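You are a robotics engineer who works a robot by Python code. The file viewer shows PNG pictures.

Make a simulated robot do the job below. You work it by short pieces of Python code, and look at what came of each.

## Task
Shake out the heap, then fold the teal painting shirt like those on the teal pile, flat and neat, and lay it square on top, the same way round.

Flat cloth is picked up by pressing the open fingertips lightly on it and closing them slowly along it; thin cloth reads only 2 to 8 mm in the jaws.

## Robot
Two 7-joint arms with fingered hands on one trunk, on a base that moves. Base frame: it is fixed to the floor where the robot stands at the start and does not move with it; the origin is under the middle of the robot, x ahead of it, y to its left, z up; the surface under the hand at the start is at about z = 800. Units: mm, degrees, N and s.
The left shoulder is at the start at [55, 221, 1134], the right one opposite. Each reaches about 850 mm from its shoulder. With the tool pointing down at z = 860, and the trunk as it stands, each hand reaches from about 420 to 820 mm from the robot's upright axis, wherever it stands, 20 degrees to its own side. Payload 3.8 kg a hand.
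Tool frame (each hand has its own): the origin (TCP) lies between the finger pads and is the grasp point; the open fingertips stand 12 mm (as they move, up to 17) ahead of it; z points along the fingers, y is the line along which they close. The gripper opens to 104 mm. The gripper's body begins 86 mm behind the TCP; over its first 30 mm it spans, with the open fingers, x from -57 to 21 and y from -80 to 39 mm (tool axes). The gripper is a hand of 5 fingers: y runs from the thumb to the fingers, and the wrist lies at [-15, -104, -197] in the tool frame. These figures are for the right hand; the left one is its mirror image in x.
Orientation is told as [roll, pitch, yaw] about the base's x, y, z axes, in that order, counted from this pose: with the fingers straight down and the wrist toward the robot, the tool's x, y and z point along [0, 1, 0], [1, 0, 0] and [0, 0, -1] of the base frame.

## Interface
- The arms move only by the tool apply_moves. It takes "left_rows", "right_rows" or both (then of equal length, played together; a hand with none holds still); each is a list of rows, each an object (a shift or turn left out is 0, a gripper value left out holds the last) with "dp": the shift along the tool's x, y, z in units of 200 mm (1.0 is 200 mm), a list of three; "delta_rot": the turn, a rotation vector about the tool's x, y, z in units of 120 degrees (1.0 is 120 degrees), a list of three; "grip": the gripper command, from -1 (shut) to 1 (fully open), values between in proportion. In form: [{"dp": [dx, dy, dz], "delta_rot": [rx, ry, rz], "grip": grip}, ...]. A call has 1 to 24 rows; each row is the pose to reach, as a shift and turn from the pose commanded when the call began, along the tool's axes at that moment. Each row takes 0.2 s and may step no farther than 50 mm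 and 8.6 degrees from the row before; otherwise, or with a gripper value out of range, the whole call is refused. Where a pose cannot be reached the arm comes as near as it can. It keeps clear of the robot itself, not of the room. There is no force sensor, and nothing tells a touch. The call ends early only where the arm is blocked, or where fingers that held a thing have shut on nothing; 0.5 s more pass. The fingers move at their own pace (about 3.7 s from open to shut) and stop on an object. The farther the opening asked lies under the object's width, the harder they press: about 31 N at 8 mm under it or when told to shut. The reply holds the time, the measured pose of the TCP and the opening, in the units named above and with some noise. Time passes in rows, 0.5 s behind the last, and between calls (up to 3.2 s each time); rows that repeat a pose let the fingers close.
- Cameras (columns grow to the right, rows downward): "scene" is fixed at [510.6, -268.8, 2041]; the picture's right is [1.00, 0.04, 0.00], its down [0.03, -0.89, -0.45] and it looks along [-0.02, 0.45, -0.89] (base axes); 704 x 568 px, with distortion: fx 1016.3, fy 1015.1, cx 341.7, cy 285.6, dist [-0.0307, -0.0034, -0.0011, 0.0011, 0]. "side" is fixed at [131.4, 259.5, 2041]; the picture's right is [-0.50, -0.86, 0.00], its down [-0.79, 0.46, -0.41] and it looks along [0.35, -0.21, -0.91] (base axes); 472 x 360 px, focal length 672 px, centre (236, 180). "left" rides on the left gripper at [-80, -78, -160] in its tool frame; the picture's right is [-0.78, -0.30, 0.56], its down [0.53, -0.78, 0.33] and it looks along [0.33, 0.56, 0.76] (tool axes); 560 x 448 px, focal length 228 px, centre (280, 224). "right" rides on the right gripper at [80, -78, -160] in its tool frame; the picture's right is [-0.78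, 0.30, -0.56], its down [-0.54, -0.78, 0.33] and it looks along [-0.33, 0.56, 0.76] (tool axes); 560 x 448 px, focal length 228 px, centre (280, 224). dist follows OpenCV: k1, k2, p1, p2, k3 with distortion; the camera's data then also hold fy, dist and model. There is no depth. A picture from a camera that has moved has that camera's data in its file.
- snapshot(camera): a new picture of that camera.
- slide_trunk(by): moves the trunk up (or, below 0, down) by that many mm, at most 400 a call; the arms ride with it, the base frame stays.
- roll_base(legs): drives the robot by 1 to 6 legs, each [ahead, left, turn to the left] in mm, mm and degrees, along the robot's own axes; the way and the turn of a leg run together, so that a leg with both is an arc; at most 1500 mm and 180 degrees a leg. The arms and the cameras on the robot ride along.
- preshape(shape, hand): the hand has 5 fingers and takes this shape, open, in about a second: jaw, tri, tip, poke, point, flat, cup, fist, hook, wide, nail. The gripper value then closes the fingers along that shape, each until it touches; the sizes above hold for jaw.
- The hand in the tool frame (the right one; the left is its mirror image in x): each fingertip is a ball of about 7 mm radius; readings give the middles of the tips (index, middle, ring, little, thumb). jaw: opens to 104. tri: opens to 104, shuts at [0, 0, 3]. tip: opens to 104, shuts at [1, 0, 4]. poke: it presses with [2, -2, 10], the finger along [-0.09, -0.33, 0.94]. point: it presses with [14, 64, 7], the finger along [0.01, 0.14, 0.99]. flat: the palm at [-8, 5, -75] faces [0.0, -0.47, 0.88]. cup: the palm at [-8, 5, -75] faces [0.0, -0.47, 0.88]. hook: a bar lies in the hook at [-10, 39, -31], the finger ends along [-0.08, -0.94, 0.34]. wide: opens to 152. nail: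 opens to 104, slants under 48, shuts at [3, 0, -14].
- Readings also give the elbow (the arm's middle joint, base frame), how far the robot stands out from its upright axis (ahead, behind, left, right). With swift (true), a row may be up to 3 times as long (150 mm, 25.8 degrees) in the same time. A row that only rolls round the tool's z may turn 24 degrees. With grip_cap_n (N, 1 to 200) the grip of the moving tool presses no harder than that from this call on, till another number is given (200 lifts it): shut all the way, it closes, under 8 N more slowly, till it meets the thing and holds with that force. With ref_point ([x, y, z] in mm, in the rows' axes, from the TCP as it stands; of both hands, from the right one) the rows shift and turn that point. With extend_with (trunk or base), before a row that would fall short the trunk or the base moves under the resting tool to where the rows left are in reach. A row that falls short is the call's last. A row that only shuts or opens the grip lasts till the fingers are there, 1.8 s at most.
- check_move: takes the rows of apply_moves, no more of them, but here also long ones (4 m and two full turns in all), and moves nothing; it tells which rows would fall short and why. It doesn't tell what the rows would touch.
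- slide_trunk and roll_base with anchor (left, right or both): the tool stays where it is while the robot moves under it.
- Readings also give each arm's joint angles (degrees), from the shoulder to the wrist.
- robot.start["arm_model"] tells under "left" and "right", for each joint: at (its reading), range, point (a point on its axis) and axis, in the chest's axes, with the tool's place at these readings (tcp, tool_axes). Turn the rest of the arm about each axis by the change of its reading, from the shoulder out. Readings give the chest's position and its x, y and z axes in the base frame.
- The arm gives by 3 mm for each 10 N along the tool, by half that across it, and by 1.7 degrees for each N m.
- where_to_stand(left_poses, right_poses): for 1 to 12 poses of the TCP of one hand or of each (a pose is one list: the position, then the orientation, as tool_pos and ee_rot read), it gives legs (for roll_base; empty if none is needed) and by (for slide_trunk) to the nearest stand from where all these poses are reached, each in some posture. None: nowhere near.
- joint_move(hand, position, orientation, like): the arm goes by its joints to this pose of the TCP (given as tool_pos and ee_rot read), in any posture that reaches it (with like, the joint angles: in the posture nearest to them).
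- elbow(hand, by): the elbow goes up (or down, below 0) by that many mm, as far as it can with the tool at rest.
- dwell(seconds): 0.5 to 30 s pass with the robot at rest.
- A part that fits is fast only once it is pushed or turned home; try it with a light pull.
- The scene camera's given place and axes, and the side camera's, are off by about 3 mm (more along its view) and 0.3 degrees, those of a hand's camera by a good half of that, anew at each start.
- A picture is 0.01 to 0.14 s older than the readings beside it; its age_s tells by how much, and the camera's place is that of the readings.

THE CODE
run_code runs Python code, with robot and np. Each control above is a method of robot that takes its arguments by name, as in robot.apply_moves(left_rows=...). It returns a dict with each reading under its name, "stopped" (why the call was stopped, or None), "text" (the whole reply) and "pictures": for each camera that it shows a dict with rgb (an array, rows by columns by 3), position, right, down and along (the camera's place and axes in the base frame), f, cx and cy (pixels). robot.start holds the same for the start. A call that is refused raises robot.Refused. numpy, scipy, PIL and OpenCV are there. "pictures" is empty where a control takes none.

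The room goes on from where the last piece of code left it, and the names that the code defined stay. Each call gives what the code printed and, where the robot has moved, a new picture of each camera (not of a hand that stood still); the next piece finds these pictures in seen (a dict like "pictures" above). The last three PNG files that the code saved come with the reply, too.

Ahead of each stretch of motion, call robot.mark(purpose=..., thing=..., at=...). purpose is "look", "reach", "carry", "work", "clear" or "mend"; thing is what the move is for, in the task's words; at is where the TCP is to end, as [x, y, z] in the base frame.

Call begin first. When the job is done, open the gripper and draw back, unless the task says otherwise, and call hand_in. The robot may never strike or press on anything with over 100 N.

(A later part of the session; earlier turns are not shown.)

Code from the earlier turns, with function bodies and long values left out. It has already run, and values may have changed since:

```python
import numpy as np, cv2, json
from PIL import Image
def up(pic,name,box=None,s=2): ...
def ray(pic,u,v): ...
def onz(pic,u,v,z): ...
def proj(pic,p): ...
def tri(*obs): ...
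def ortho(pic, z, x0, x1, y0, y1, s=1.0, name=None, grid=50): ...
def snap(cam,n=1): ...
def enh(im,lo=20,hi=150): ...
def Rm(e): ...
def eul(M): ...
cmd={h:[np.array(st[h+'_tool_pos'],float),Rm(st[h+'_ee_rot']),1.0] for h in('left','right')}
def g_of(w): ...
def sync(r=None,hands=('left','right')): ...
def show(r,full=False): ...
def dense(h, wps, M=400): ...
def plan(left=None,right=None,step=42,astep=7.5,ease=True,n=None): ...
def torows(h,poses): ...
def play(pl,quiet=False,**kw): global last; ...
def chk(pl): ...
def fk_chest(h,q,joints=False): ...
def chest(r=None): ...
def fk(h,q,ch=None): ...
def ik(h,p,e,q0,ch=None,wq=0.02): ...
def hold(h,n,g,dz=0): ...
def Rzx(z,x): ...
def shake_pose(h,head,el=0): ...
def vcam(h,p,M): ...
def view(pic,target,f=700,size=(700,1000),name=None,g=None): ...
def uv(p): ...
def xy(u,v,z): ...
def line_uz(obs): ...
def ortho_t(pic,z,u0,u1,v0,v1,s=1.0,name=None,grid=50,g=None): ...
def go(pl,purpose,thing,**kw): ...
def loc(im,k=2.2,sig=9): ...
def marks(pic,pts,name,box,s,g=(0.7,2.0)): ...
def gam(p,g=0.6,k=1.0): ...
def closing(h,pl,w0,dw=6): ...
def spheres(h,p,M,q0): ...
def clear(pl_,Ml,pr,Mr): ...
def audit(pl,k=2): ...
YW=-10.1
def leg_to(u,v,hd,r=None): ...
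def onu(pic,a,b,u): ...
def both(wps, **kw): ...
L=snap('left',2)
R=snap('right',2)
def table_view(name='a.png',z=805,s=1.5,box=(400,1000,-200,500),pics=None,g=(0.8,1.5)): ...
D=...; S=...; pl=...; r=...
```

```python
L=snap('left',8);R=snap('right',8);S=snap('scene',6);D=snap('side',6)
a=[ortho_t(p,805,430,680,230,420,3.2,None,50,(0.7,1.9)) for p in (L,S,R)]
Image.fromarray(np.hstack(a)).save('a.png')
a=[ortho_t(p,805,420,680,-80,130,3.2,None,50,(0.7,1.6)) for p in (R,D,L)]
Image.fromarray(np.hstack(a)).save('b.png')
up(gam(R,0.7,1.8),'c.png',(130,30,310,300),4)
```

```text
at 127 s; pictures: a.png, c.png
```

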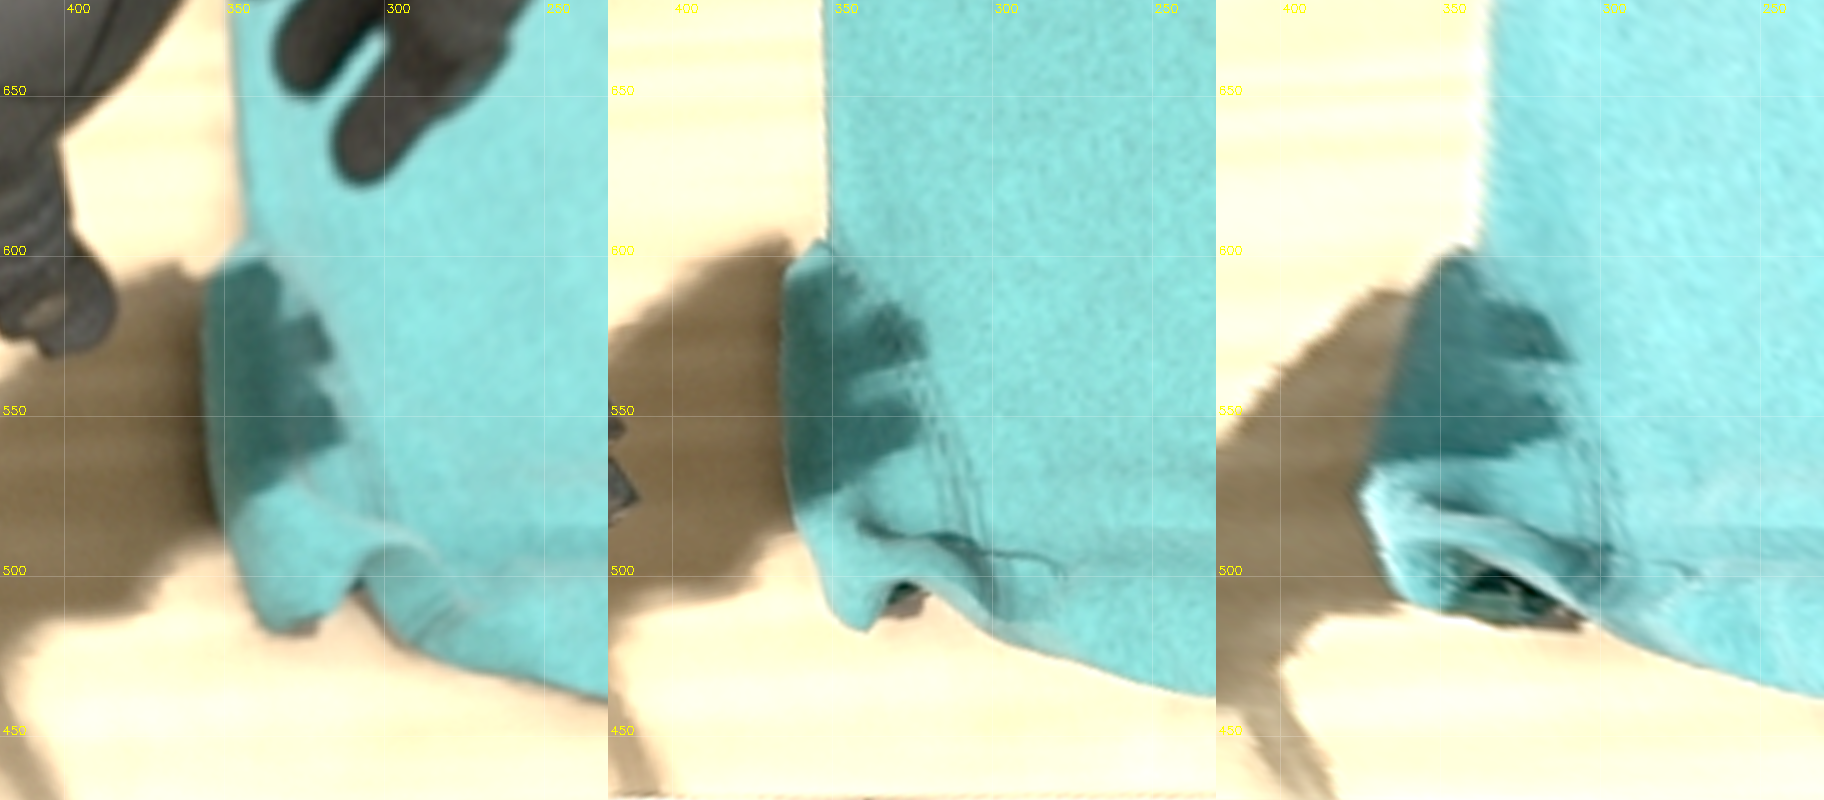

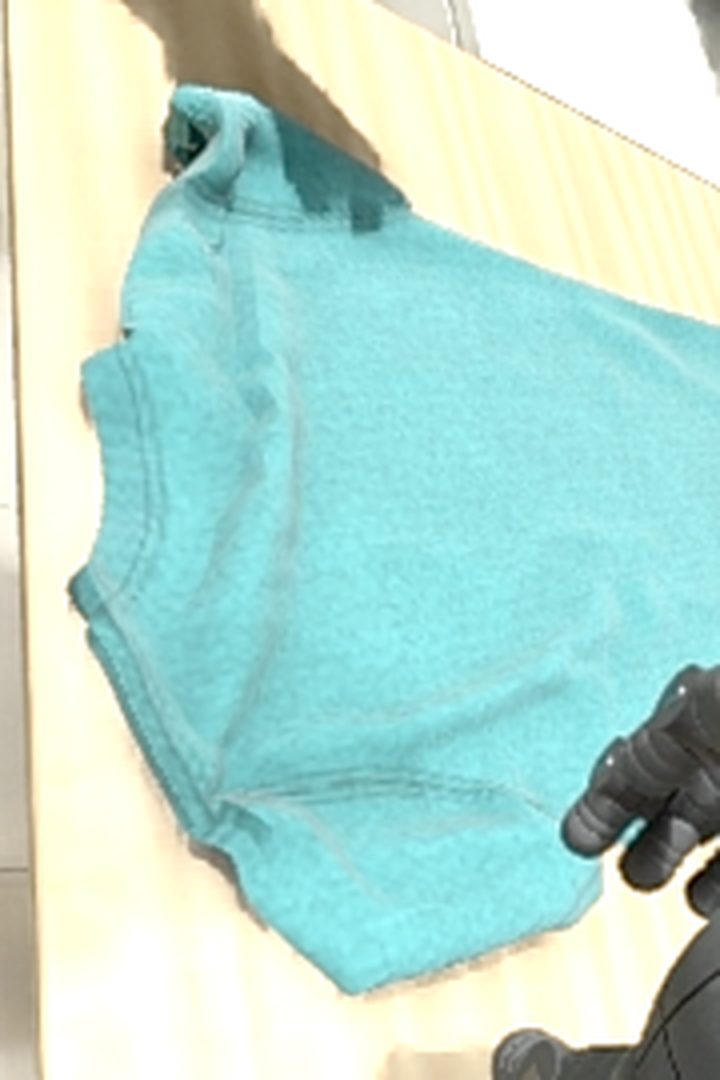

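```python
def E(pitch,yuv,roll=0): return (roll,pitch,YW+yuv)
gl=xy(506,322,817);gr=xy(503,-9,809)
pl=plan(left=[(gl+[0,0,45],E(0,-38),36)],right=[(gr+[0,0,45],E(0,38),36)],step=34)
r=go(pl,'reach','sleeves of the teal painting shirt')
L=snap('left',4);R=snap('right',4)
ML,MR=Rm(E(0,-38)),Rm(E(0,38))
marks(L,[gl,gl+ML@[0,-26,8],gl+ML@[-6,25,8],gl+ML@[11,25,8]],'a.png',(220,200,420,400),4.5,(0.7,1.8))
marks(R,[gr,gr+MR@[0,-26,8],gr+MR@[6,25,8],gr+MR@[-11,25,8]],'b.png',(140,200,340,400),4.5,(0.7,1.8))
```

```text
["left joints allow a turn about the tool's z of: [200.0, -130.0]", "right joints allow a turn about the tool's z of: [130.0, -210.0]"]
t 128.6 stopped None
  left [555.5, 228.0, 862.2] [0.2, -0.1, -48.1] w 35.9 err [ 0.9 -0.3  0.2] q [33.9, 76.7, -38.0, 135.6, 62.0, -54.4, 17.7] elb [318.8, 593.0, 1067.1]
  right [492.2, -98.3, 854.9] [0.3, 0.3, 28.0] w 36.1 err [-1.4 -1.2  0.9] q [100.1, 75.4, -108.5, 136.6, 57.4, -45.6, 34.6] elb [191.0, -396.9, 1127.2]
at 129 s; pictures: scene, right, left, side, a.png, b.png
```

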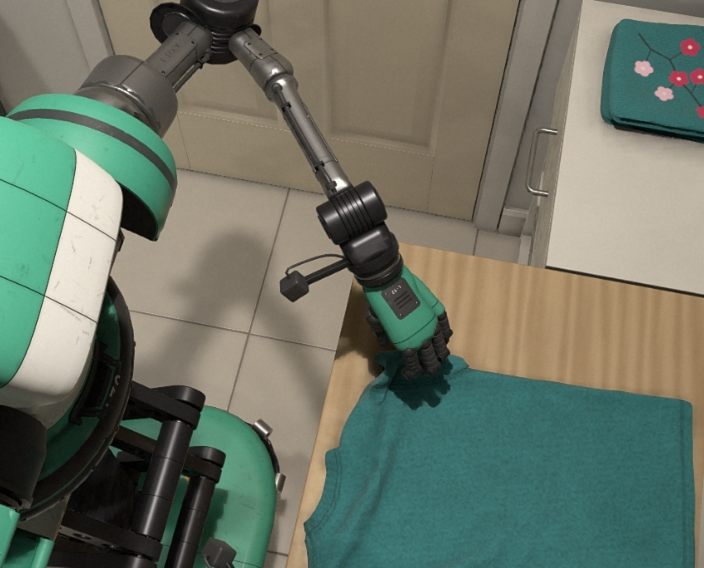

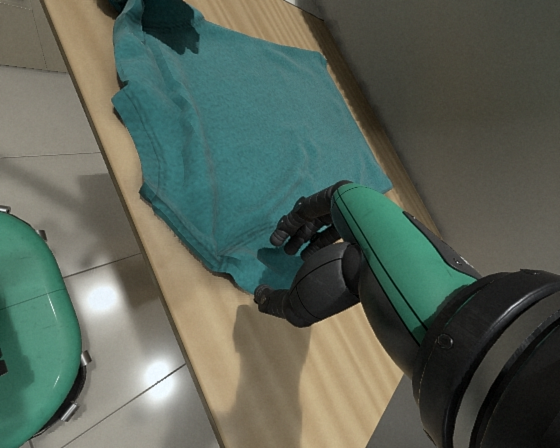

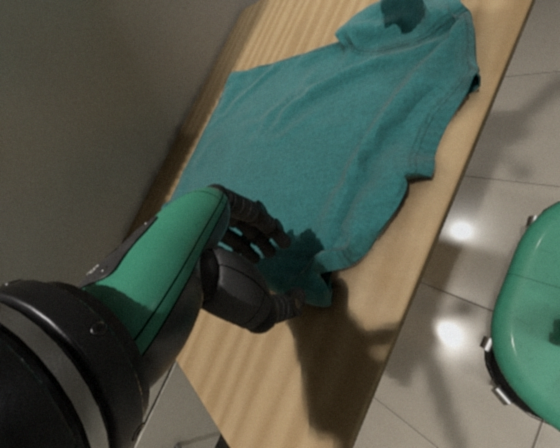

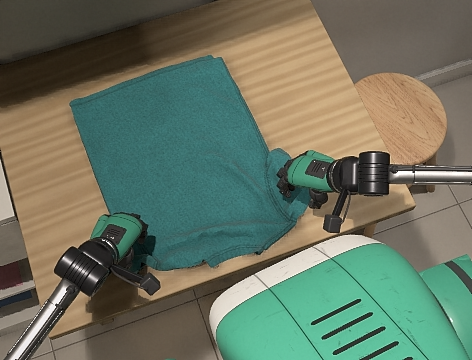

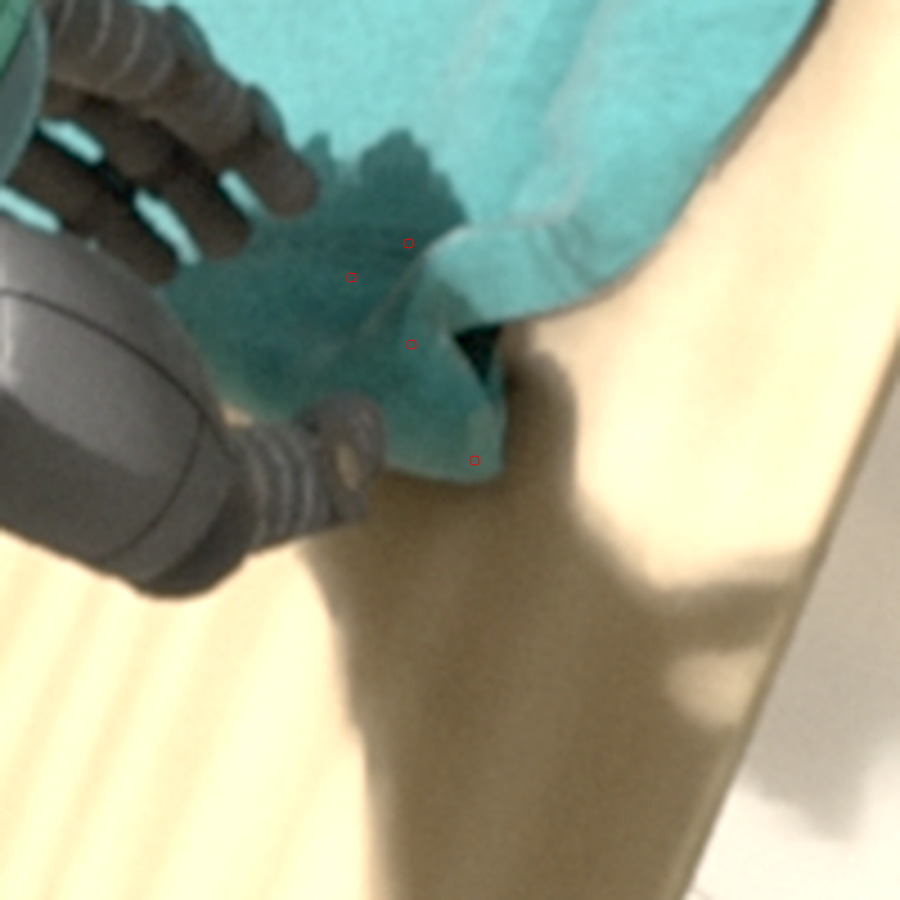

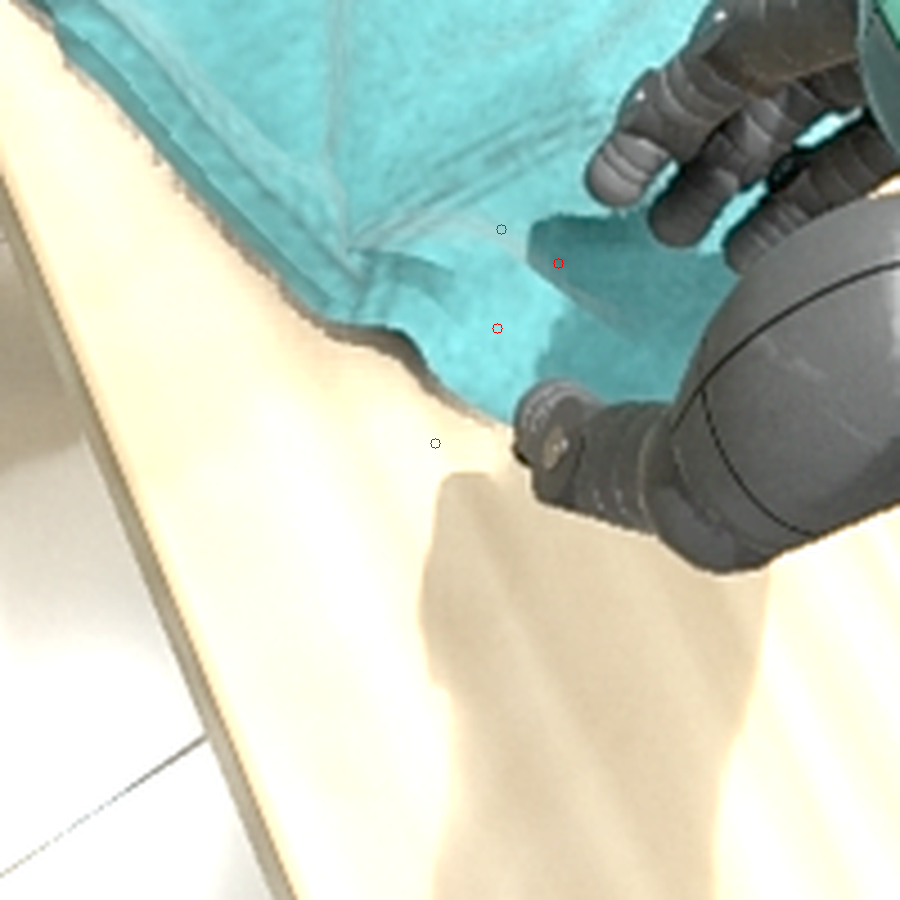

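```python
print({h:uv(cmd[h][0]) for h in cmd})
gl=xy(506,312,819);gr=xy(501,-10,808)
pl=plan(left=[(gl+[0,0,22],E(0,-18),36),(gl,E(0,-16),36)],right=[(gr+[0,0,22],E(0,38),36),(gr,E(0,38),36)],step=12)
for h in pl: closing(h,pl,36)
r=go(pl,'reach','sleeves of the teal painting shirt')
if r: print(r['left_fingertips'],r['right_fingertips'])
```

```text
{'left': array([506., 322., 862.]), 'right': array([503.,  -9., 854.])}
["left joints allow a turn about the tool's z of: [220.0, -60.0]", "right joints allow a turn about the tool's z of: [130.0, -210.0]"]
t 132.1 stopped None
  left [553.7, 217.7, 818.9] [-0.1, -0.2, -26.4] w 5.9 err [ 0.8 -0.7 -0.1] q [29.8, 68.1, -43.8, 137.5, 33.9, -64.9, 48.5] elb [325.1, 574.9, 1022.1]
  right [490.2, -99.3, 809.0] [0.2, 0.2, 28.1] w 10.4 err [-1.3 -1.6  1. ] q [93.6, 73.4, -110.6, 133.7, 47.7, -41.0, 38.6] elb [198.9, -395.1, 1113.1]
[[-7.2, 11.9, 4.4], [10.7, 8.8, 1.5], [27.7, 5.6, 0.8], [42.8, 6.5, -12.3], [1.1, 3.0, -2.8]] [[2.1, 14.9, 3.7], [-11.0, 11.0, 1.8], [-28.0, 8.1, 0.2], [-43.7, 10.0, -11.7], [-1.0, 3.4, -3.3]]
at 132 s; pictures: scene, right, left, side
```

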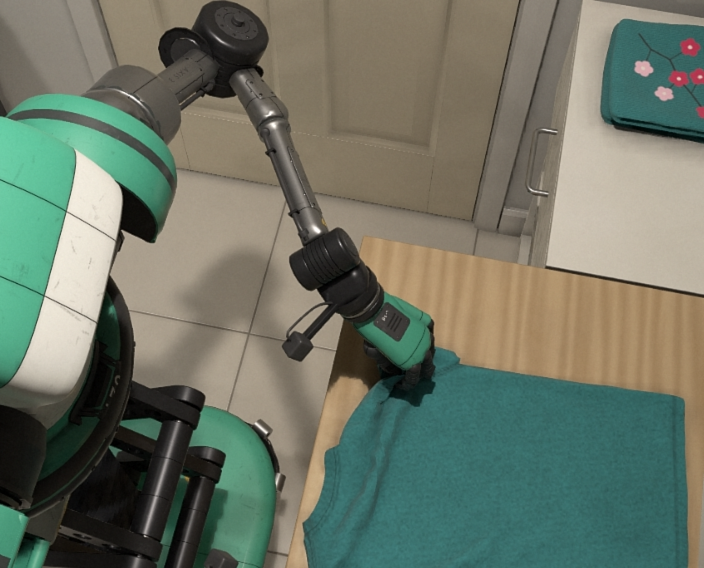

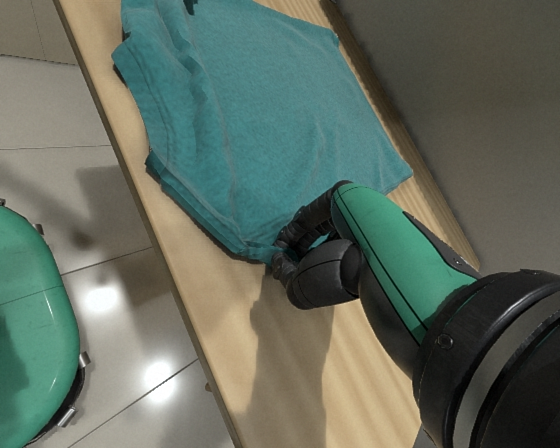

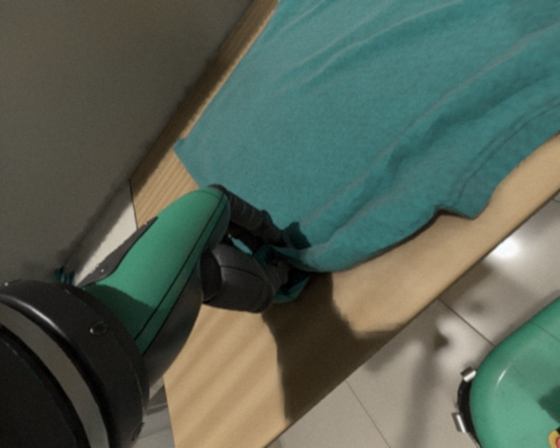

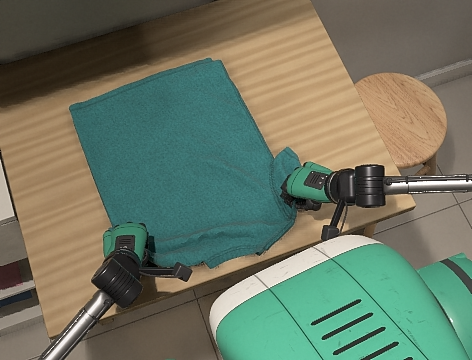

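```python
pl=plan(left=[(xy(512,322,865),E(0,-25),0),(xy(530,336,915),E(0,-35),0)],right=[(xy(510,-6,860),E(0,38),0),(xy(530,-3,915),E(0,38),0)],step=24)
r=go(pl,'work','teal painting shirt: untuck the sleeves')
L=snap('left',1);L=snap('left',2);R=snap('right',2)
Image.fromarray(np.hstack([gam(L,0.7,1.7)[150:,180:500],gam(R,0.7,1.7)[150:,60:380]])).resize((1600,745),Image.LANCZOS).save('a.png')
```

```text
["left joints allow a turn about the tool's z of: [200.0, -140.0]", "right joints allow a turn about the tool's z of: [130.0, -200.0]"]
t 134.1 stopped None
  left [581.4, 237.2, 915.6] [-0.1, -0.2, -45.2] w 2.9 err [ 0.7 -0.6  0.6] q [41.6, 75.8, -33.9, 133.0, 70.9, -61.9, 16.8] elb [330.0, 590.0, 1073.0]
  right [520.2, -97.0, 915.8] [0.4, 0.2, 28.1] w 10.4 err [-1.1 -1.1  0.8] q [107.4, 72.6, -102.7, 133.4, 71.8, -51.4, 29.3] elb [206.0, -394.1, 1143.9]
at 135 s; pictures: scene, right, left, side, a.png
```

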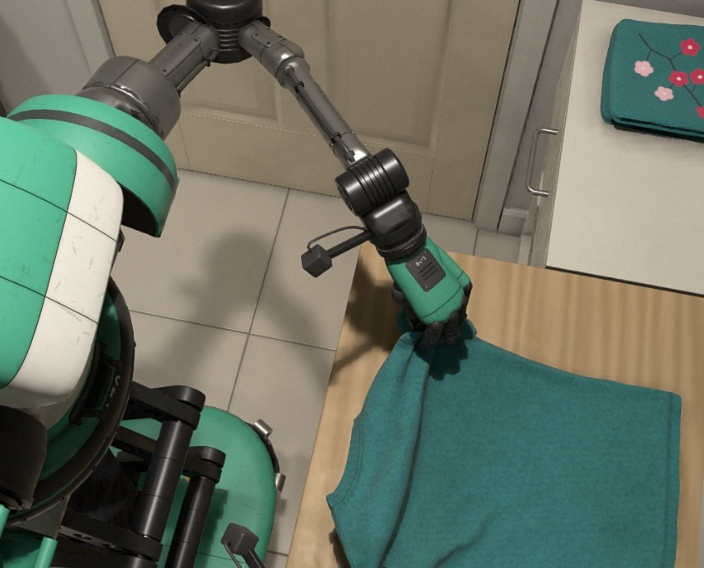

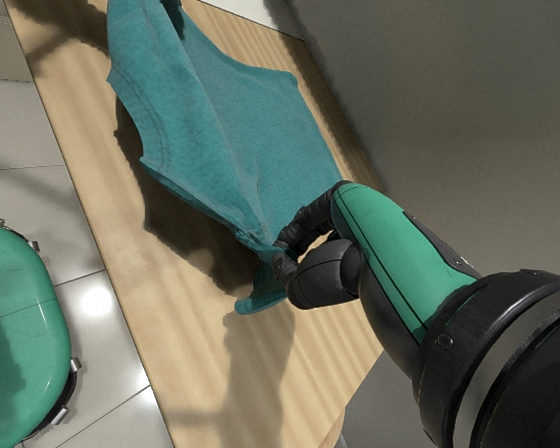

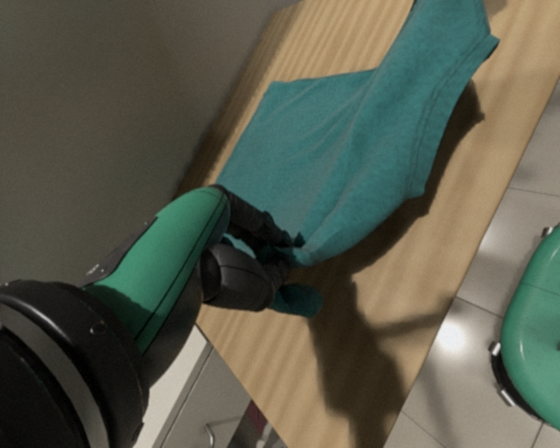

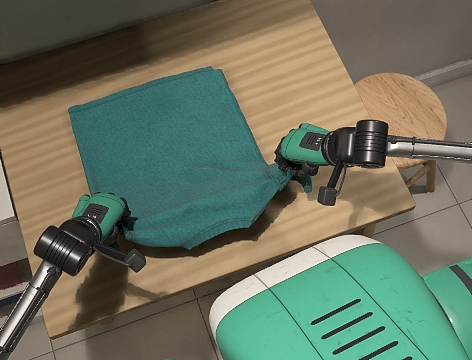

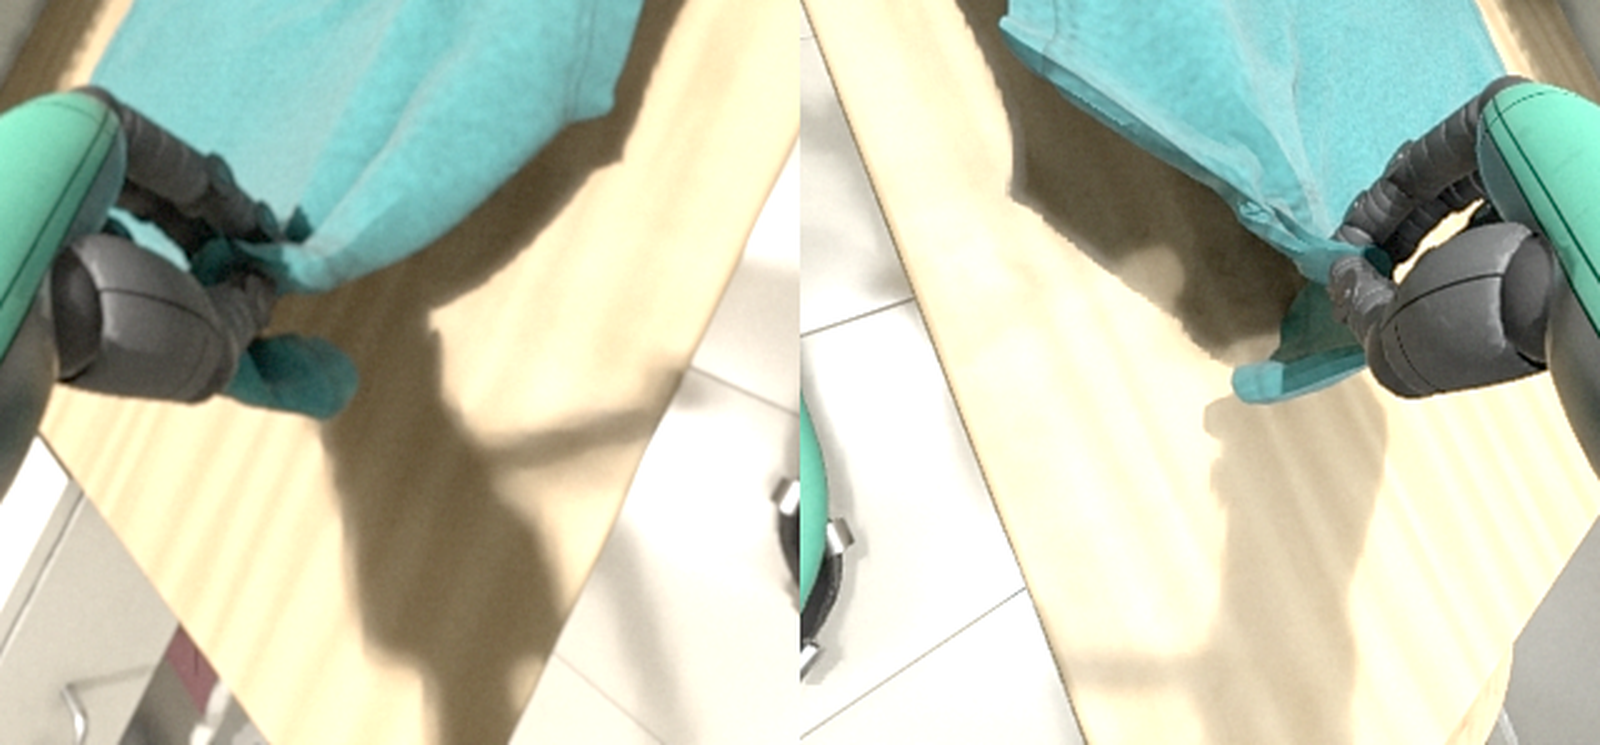

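```python
S=snap('scene',4);D=snap('side',4)
p,e=tri((R,240,307),(D,308,189));print('right cuff corner',uv(p),e)
p,e=tri((L,316,304),(S,401,323));print('left cuff corner',uv(p),e)
up(gam(D,0.7,1.8),'a.png',(240,120,350,220),8);up(gam(S,0.7,1.8),'b.png',(370,280,500,380),7)
```

```text
right cuff corner [526.6 -35.  823.4] [1.4, 1.4]
left cuff corner [508.8 356.2 883.7] [4.0, 4.0]
at 135 s; pictures: a.png, b.png
```

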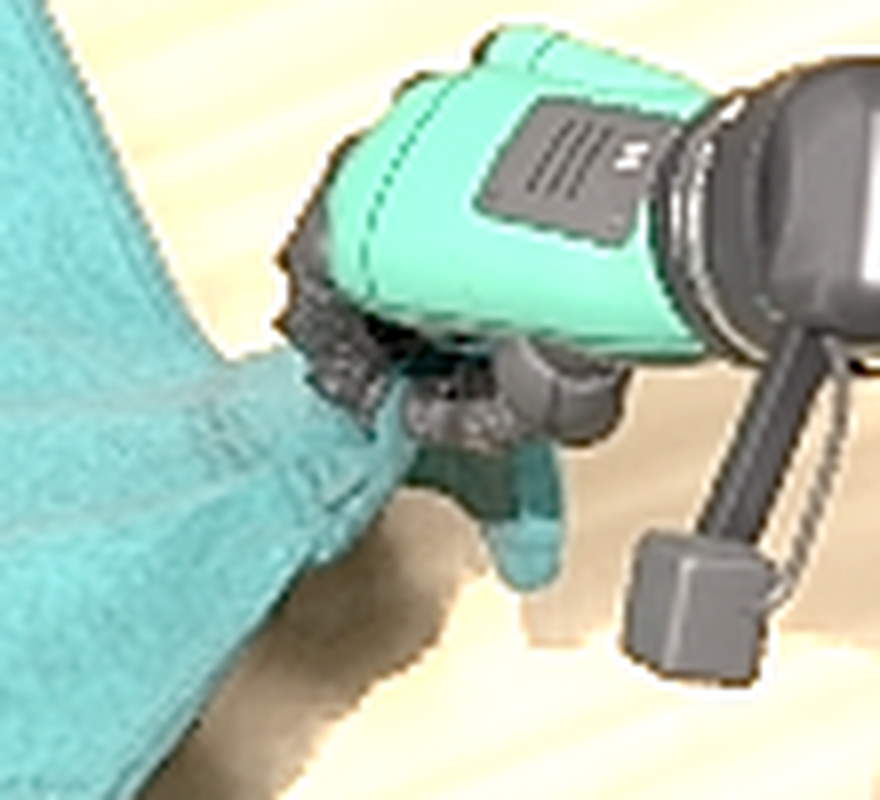

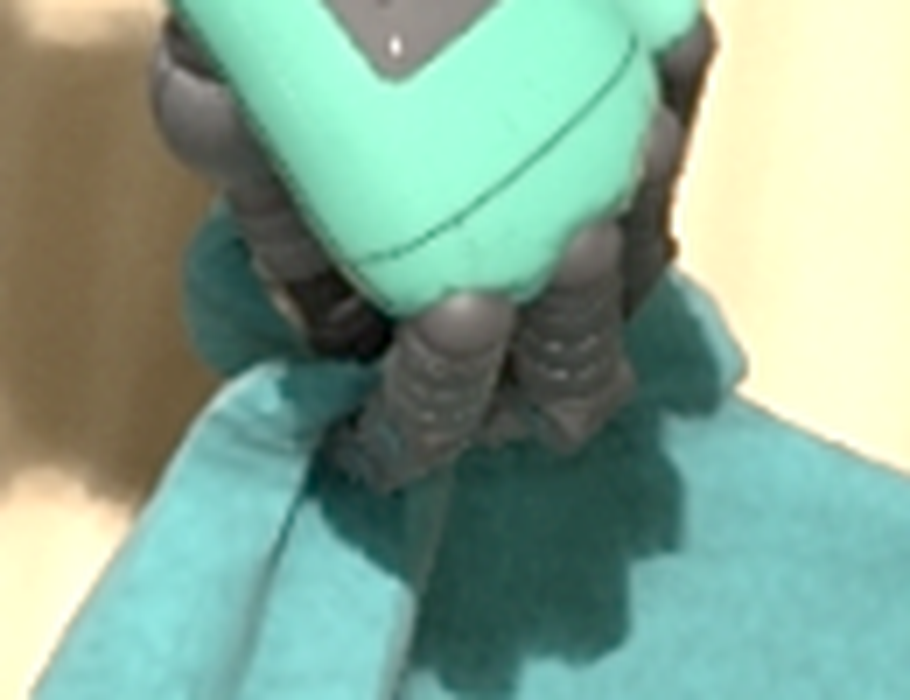

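```python
pl=plan(left=[(xy(524,330,895),E(0,-35),0),(xy(508,296,842),E(0,-35),0),(xy(502,312,822),E(0,-33),0),(xy(494,344,817),E(0,-30),0)],
        right=[(xy(526,0,892),E(0,38),0),(xy(510,34,842),E(0,36),0),(xy(503,24,822),E(0,35),0),(xy(496,0,817),E(0,34),0)],step=16)
audit(pl,3)
r=go(pl,'work','teal painting shirt: untuck the sleeves')
```

```text
[528.2 334.5 908.8] [528.9  -2.5 907.6] sep 337 (240, (6, 6), 0.0, 0.0)
[516.5 314.1 872.1] [519.6  15.2 869.8] sep 299 (200, (6, 6), 0.0, 0.0)
[506.3 298.5 834.4] [507.9  32.2 834.4] sep 266 (163, (6, 6), 0.0, 0.1)
[495.6 336.7 817.2] [497.2   5.7 817.2] sep 331 (218, (6, 6), 0.1, 0.1)
[494. 344. 817.] [496.  -0. 817.] sep 344 (229, (6, 6), 0.1, 0.1)
["left joints allow a turn about the tool's z of: [210.0, -80.0]", "right joints allow a turn about the tool's z of: [120.0, -210.0]"]
t 138.0 stopped None
  left [547.3, 251.3, 816.9] [-0.1, 0.0, -40.4] w 2.9 err [ 0.6 -0.7 -0.1] q [26.2, 81.6, -40.5, 136.2, 49.7, -46.6, 30.1] elb [303.1, 602.2, 1081.2]
  right [486.7, -88.0, 817.5] [0.2, 0.2, 24.4] w 10.4 err [-1.6 -1.   0.5] q [94.7, 72.1, -110.8, 136.4, 43.4, -45.4, 47.5] elb [207.1, -394.1, 1113.8]
at 138 s; pictures: scene, right, left, side
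```

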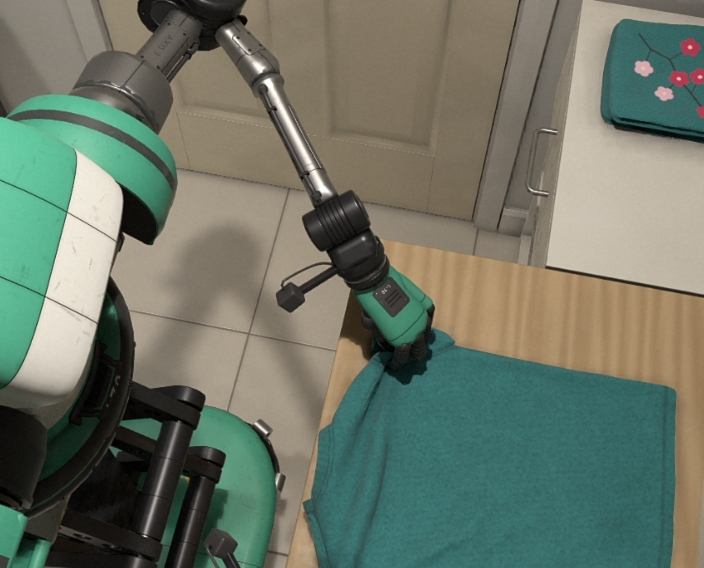

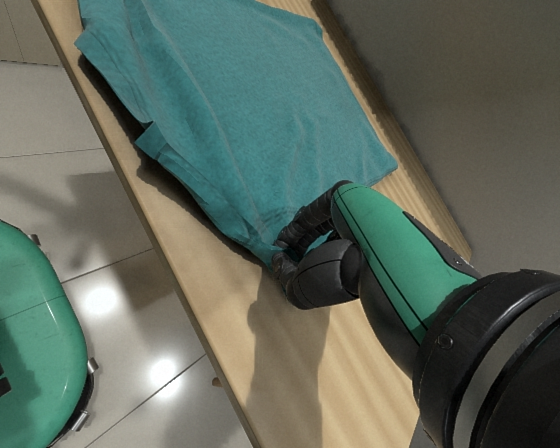

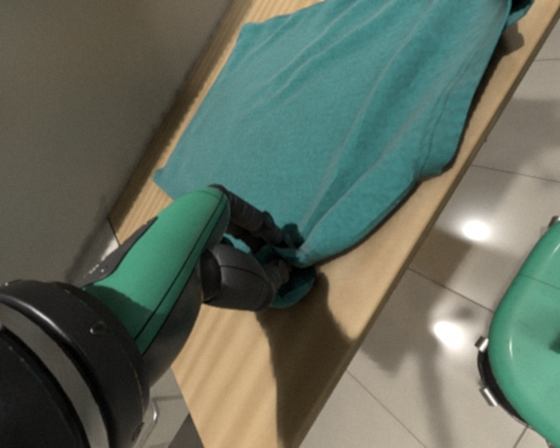

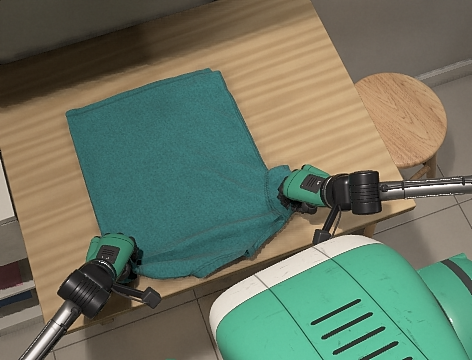

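```python
L=snap('left',4);R=snap('right',4);S=snap('scene',4);D=snap('side',4)
Image.fromarray(np.hstack([gam(L,0.7,2)[180:360,190:370],gam(R,0.7,2)[180:360,190:370]])).resize((1440,720),Image.LANCZOS).save('a.png')
Image.fromarray(np.hstack([gam(S,0.7,2)[290:410,350:470],gam(D,0.7,2)[120:240,240:360]])).resize((1440,720),Image.LANCZOS).save('b.png')
table_view('c.png',s=1.2)
```

```text
at 139 s; pictures: a.png, b.png, c.png
```

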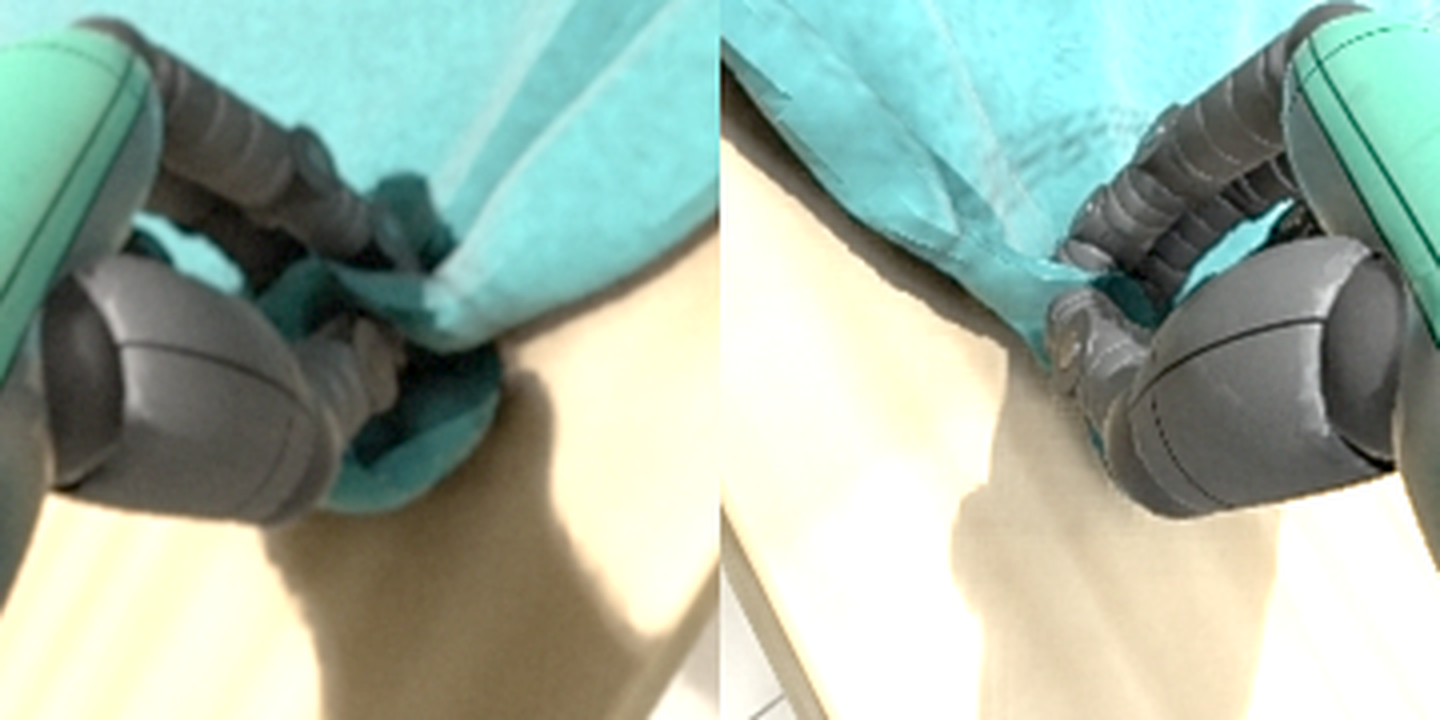

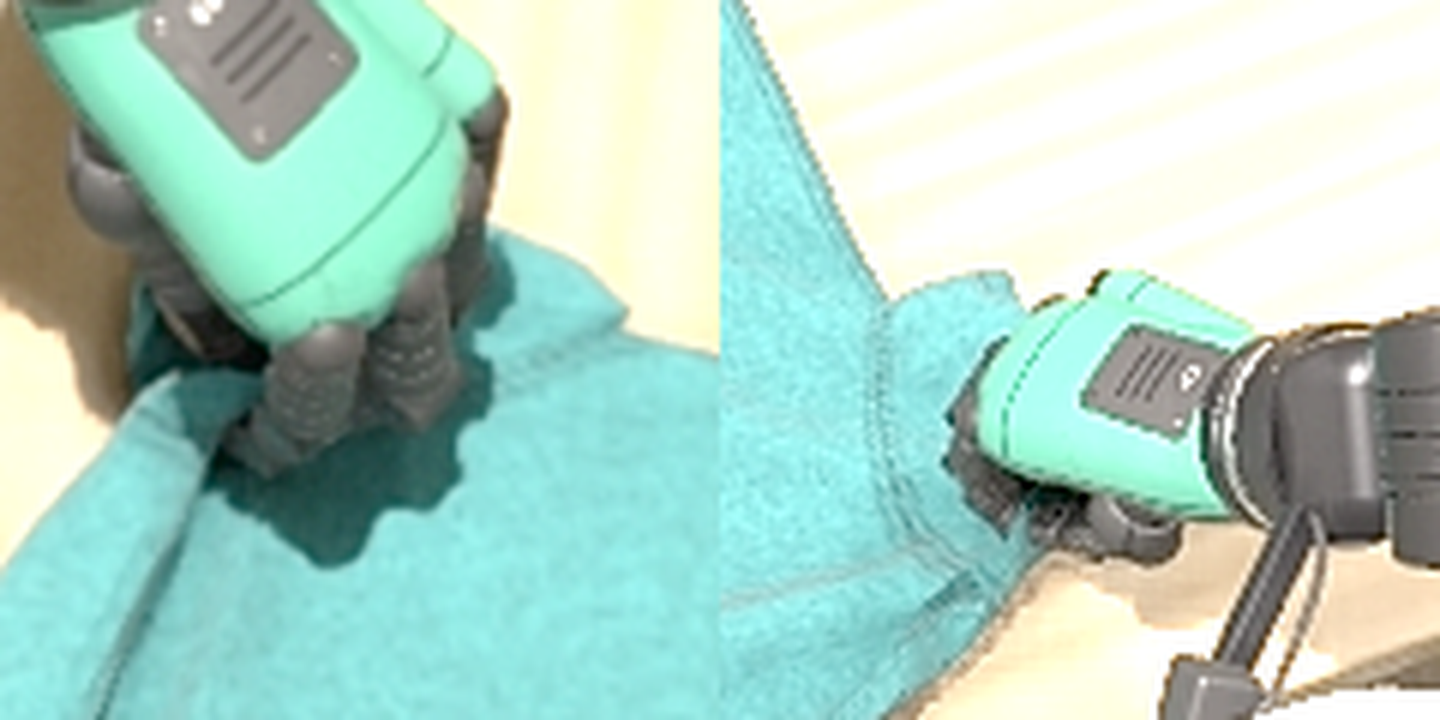

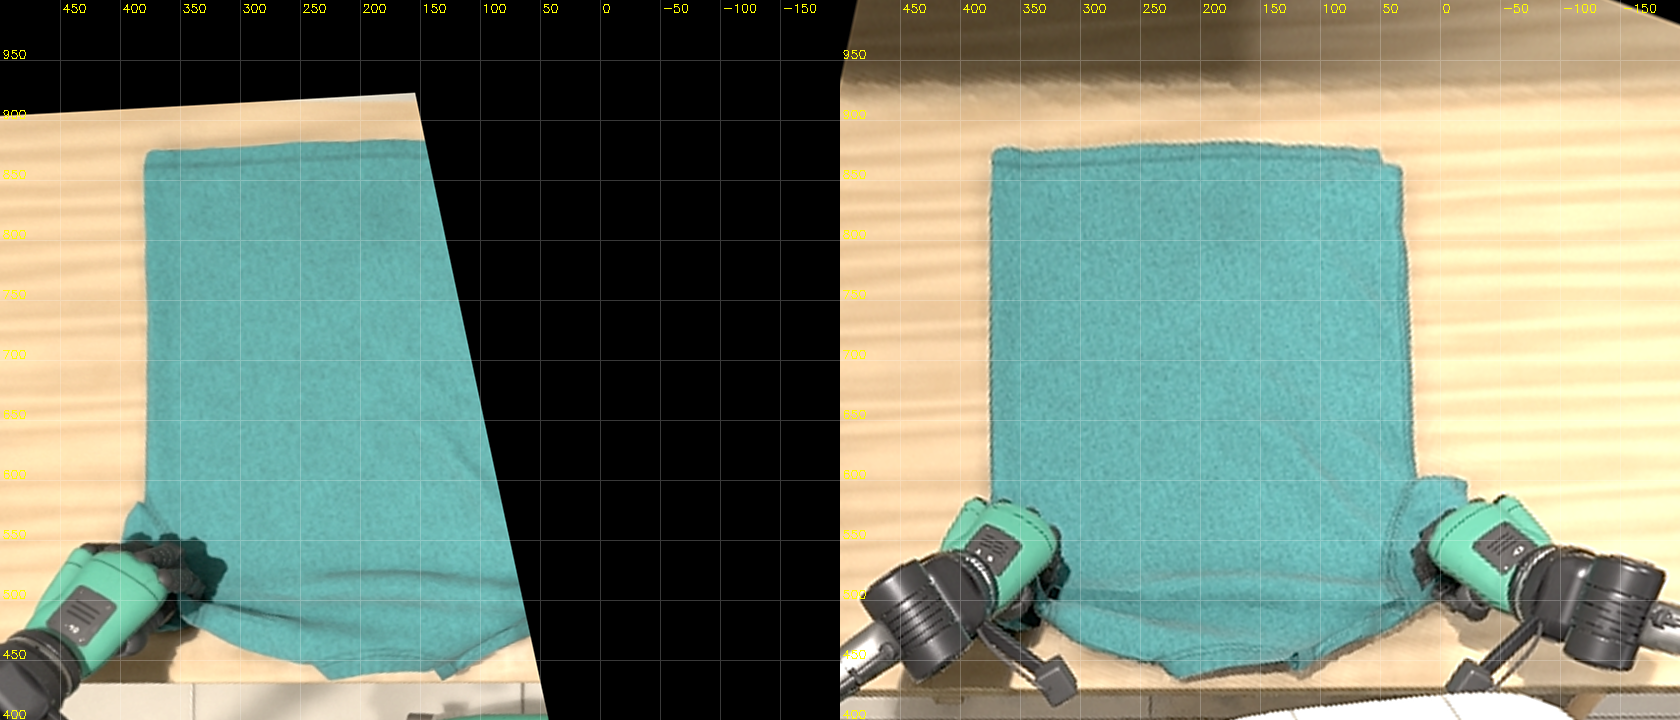

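```python
pl=plan(left=[(xy(505,348,865),E(0,-33),0),(xy(528,350,922),E(0,-38),0)],right=[(xy(507,6,865),E(0,36),0),(xy(528,10,922),E(0,38),0)],step=28)
r=go(pl,'mend','teal painting shirt: untuck the sleeves',quiet=True)
pl=plan(left=[(xy(524,346,888),E(0,-40),0),(xy(520,312,870),E(0,-42),0),(xy(514,284,850),E(0,-42),0),(xy(510,272,832),E(0,-42),0)],
        right=[(xy(524,14,890),E(0,40),0),(xy(520,48,872),E(0,42),0),(xy(514,76,850),E(0,42),0),(xy(510,88,832),E(0,42),0)],step=16)
audit(pl,4)
r=go(pl,'mend','teal painting shirt: untuck the sleeves')
L=snap('left',2);R=snap('right',2);S=snap('scene',2);D=snap('side',2)
Image.fromarray(np.hstack([gam(S,0.7,2)[310:470,320:480],gam(D,0.7,2)[120:280,200:360]])).resize((1440,720),Image.LANCZOS).save('b.png')
```

```text
["left joints allow a turn about the tool's z of: [190.0, -140.0]", "right joints allow a turn about the tool's z of: [130.0, -200.0]"]
[527.5 349.8 914.7] [527.   10.  915.2] sep 340 (250, (6, 6), 0.0, 0.0)
[520.9 318.9 873.4] [521.   41.1 875.5] sep 278 (200, (2, 2), 0.0, 0.0)
[511.3 275.5 838.4] [511.3  84.6 838.2] sep 191 (113, (1, 1), 0.1, 0.1)
[510. 272. 832.] [510.  88. 832.] sep 184 (106, (1, 1), 0.1, 0.1)
["left joints allow a turn about the tool's z of: [200.0, -70.0]", "right joints allow a turn about the tool's z of: [120.0, -210.0]"]
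t 143.3 stopped None
  left [550.0, 177.9, 831.3] [-0.1, 0.1, -52.2] w 2.9 err [ 0.2 -0.4 -0.7] q [36.4, 63.4, -44.7, 132.2, 53.2, -59.9, 16.8] elb [344.9, 560.0, 1011.0]
  right [516.1, -3.8, 832.3] [0.3, 0.1, 32.2] w 10.4 err [-1.4 -1.   0.3] q [96.0, 53.8, -107.2, 130.2, 47.6, -48.6, 50.0] elb [294.0, -358.1, 1113.9]
at 143 s; pictures: scene, right, left, side, b.png
```

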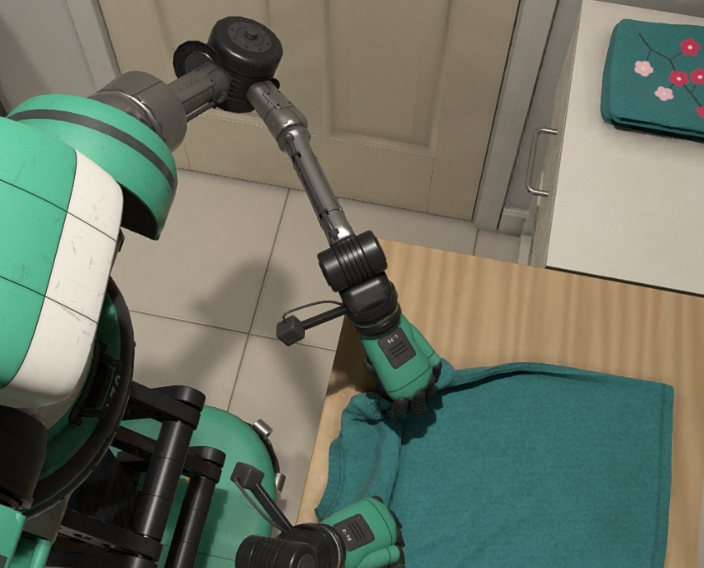

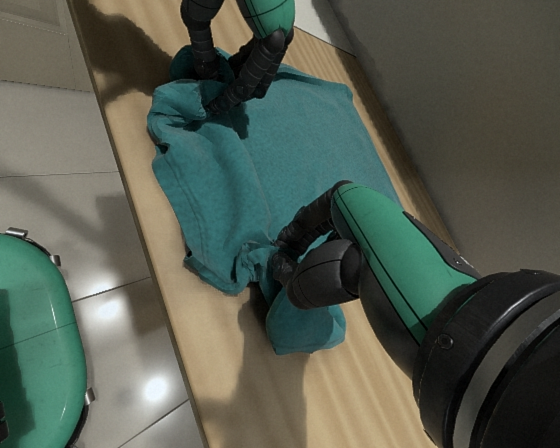

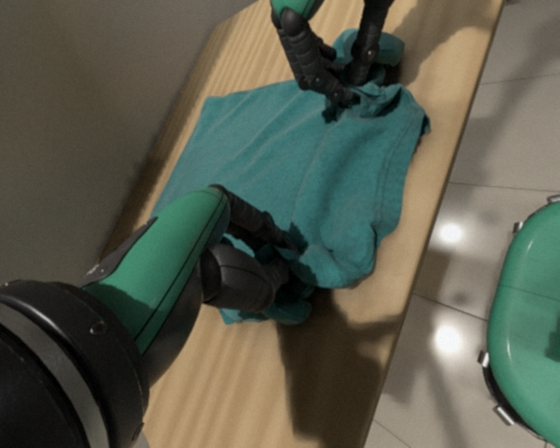

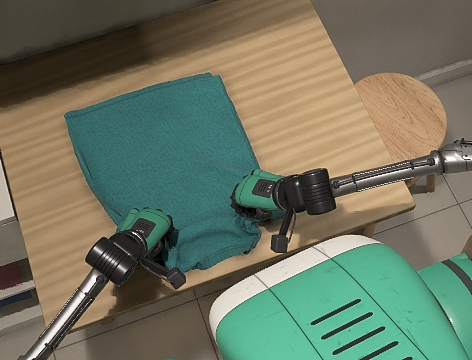

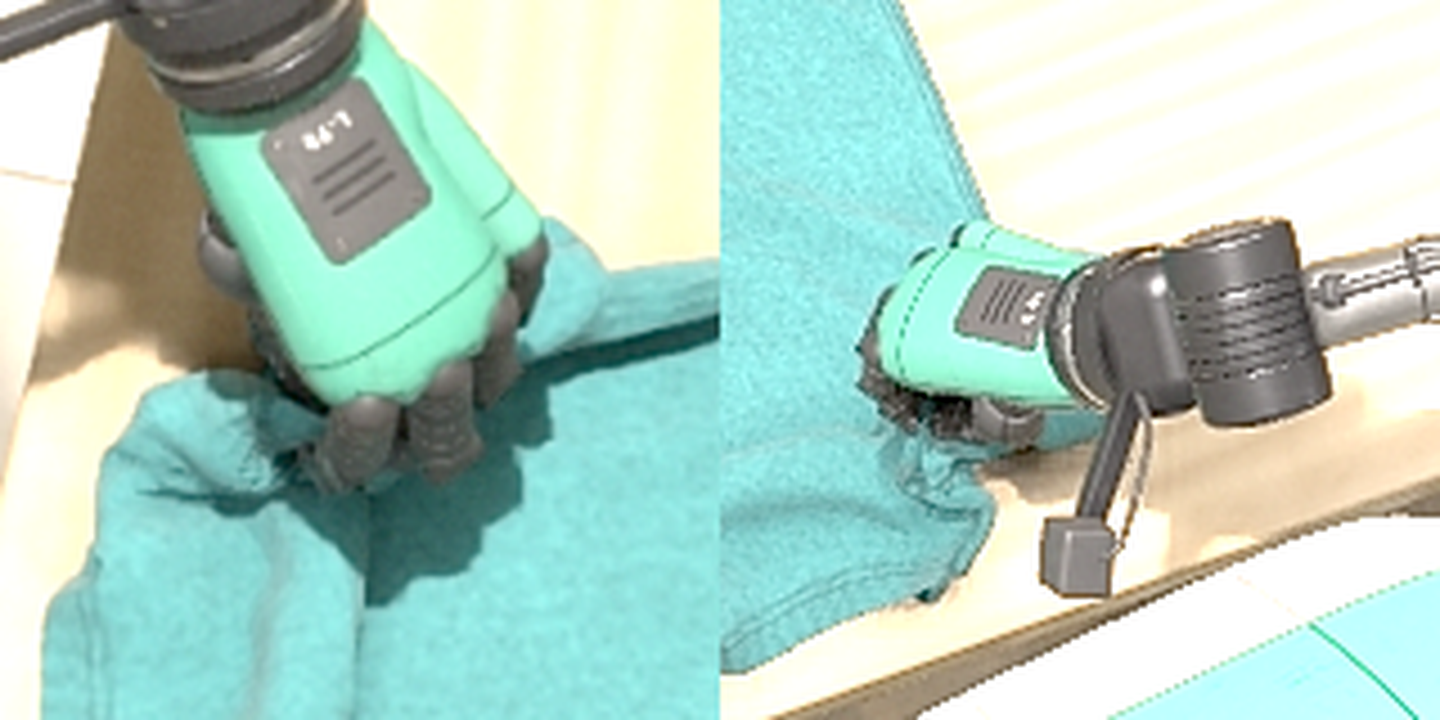

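```python
pl={h:hold(h,1,g_of(34)) for h in('left','right')}
r=go(pl,'clear','sleeves of the teal painting shirt',quiet=True)
pl=plan(left=[(xy(510,276,875),E(0,-45),36),(xy(525,385,930),E(0,-60),36)],right=[(xy(510,84,875),E(0,45),36),(xy(525,-25,930),E(0,60),36)],step=34)
r=go(pl,'reach','cuffs of the teal painting shirt')
L=snap('left',5);R=snap('right',5);S=snap('scene',3);D=snap('side',3)
a=[ortho_t(p,810,430,660,230,430,3.4,None,50,(0.7,2.0)) for p in (L,S)]
Image.fromarray(np.hstack(a)).save('a.png')
a=[ortho_t(p,810,430,660,-60,140,3.4,None,50,(0.7,1.7)) for p in (R,D)]
Image.fromarray(np.hstack(a)).save('b2.png')
```

```text
["left joints allow a turn about the tool's z of: [200.0, -70.0]", "right joints allow a turn about the tool's z of: [120.0, -210.0]"]
["left joints allow a turn about the tool's z of: [160.0, -100.0]", "right joints allow a turn about the tool's z of: [160.0, -180.0]"]
t 146.4 stopped None
  left [585.9, 286.7, 929.5] [0.0, -0.3, -70.3] w 37.2 err [ 1.5 -0.3 -0.5] q [39.4, 82.3, -29.3, 121.6, 102.2, -61.2, -28.9] elb [312.0, 602.2, 1102.0]
  right [511.7, -118.3, 930.8] [0.0, 0.0, 50.2] w 36.1 err [-0.8 -1.6  0.8] q [106.8, 76.3, -99.8, 126.6, 98.0, -50.8, -12.8] elb [187.0, -398.0, 1144.2]
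at 146 s; pictures: scene, right, left, side, a.png, b2.png
```

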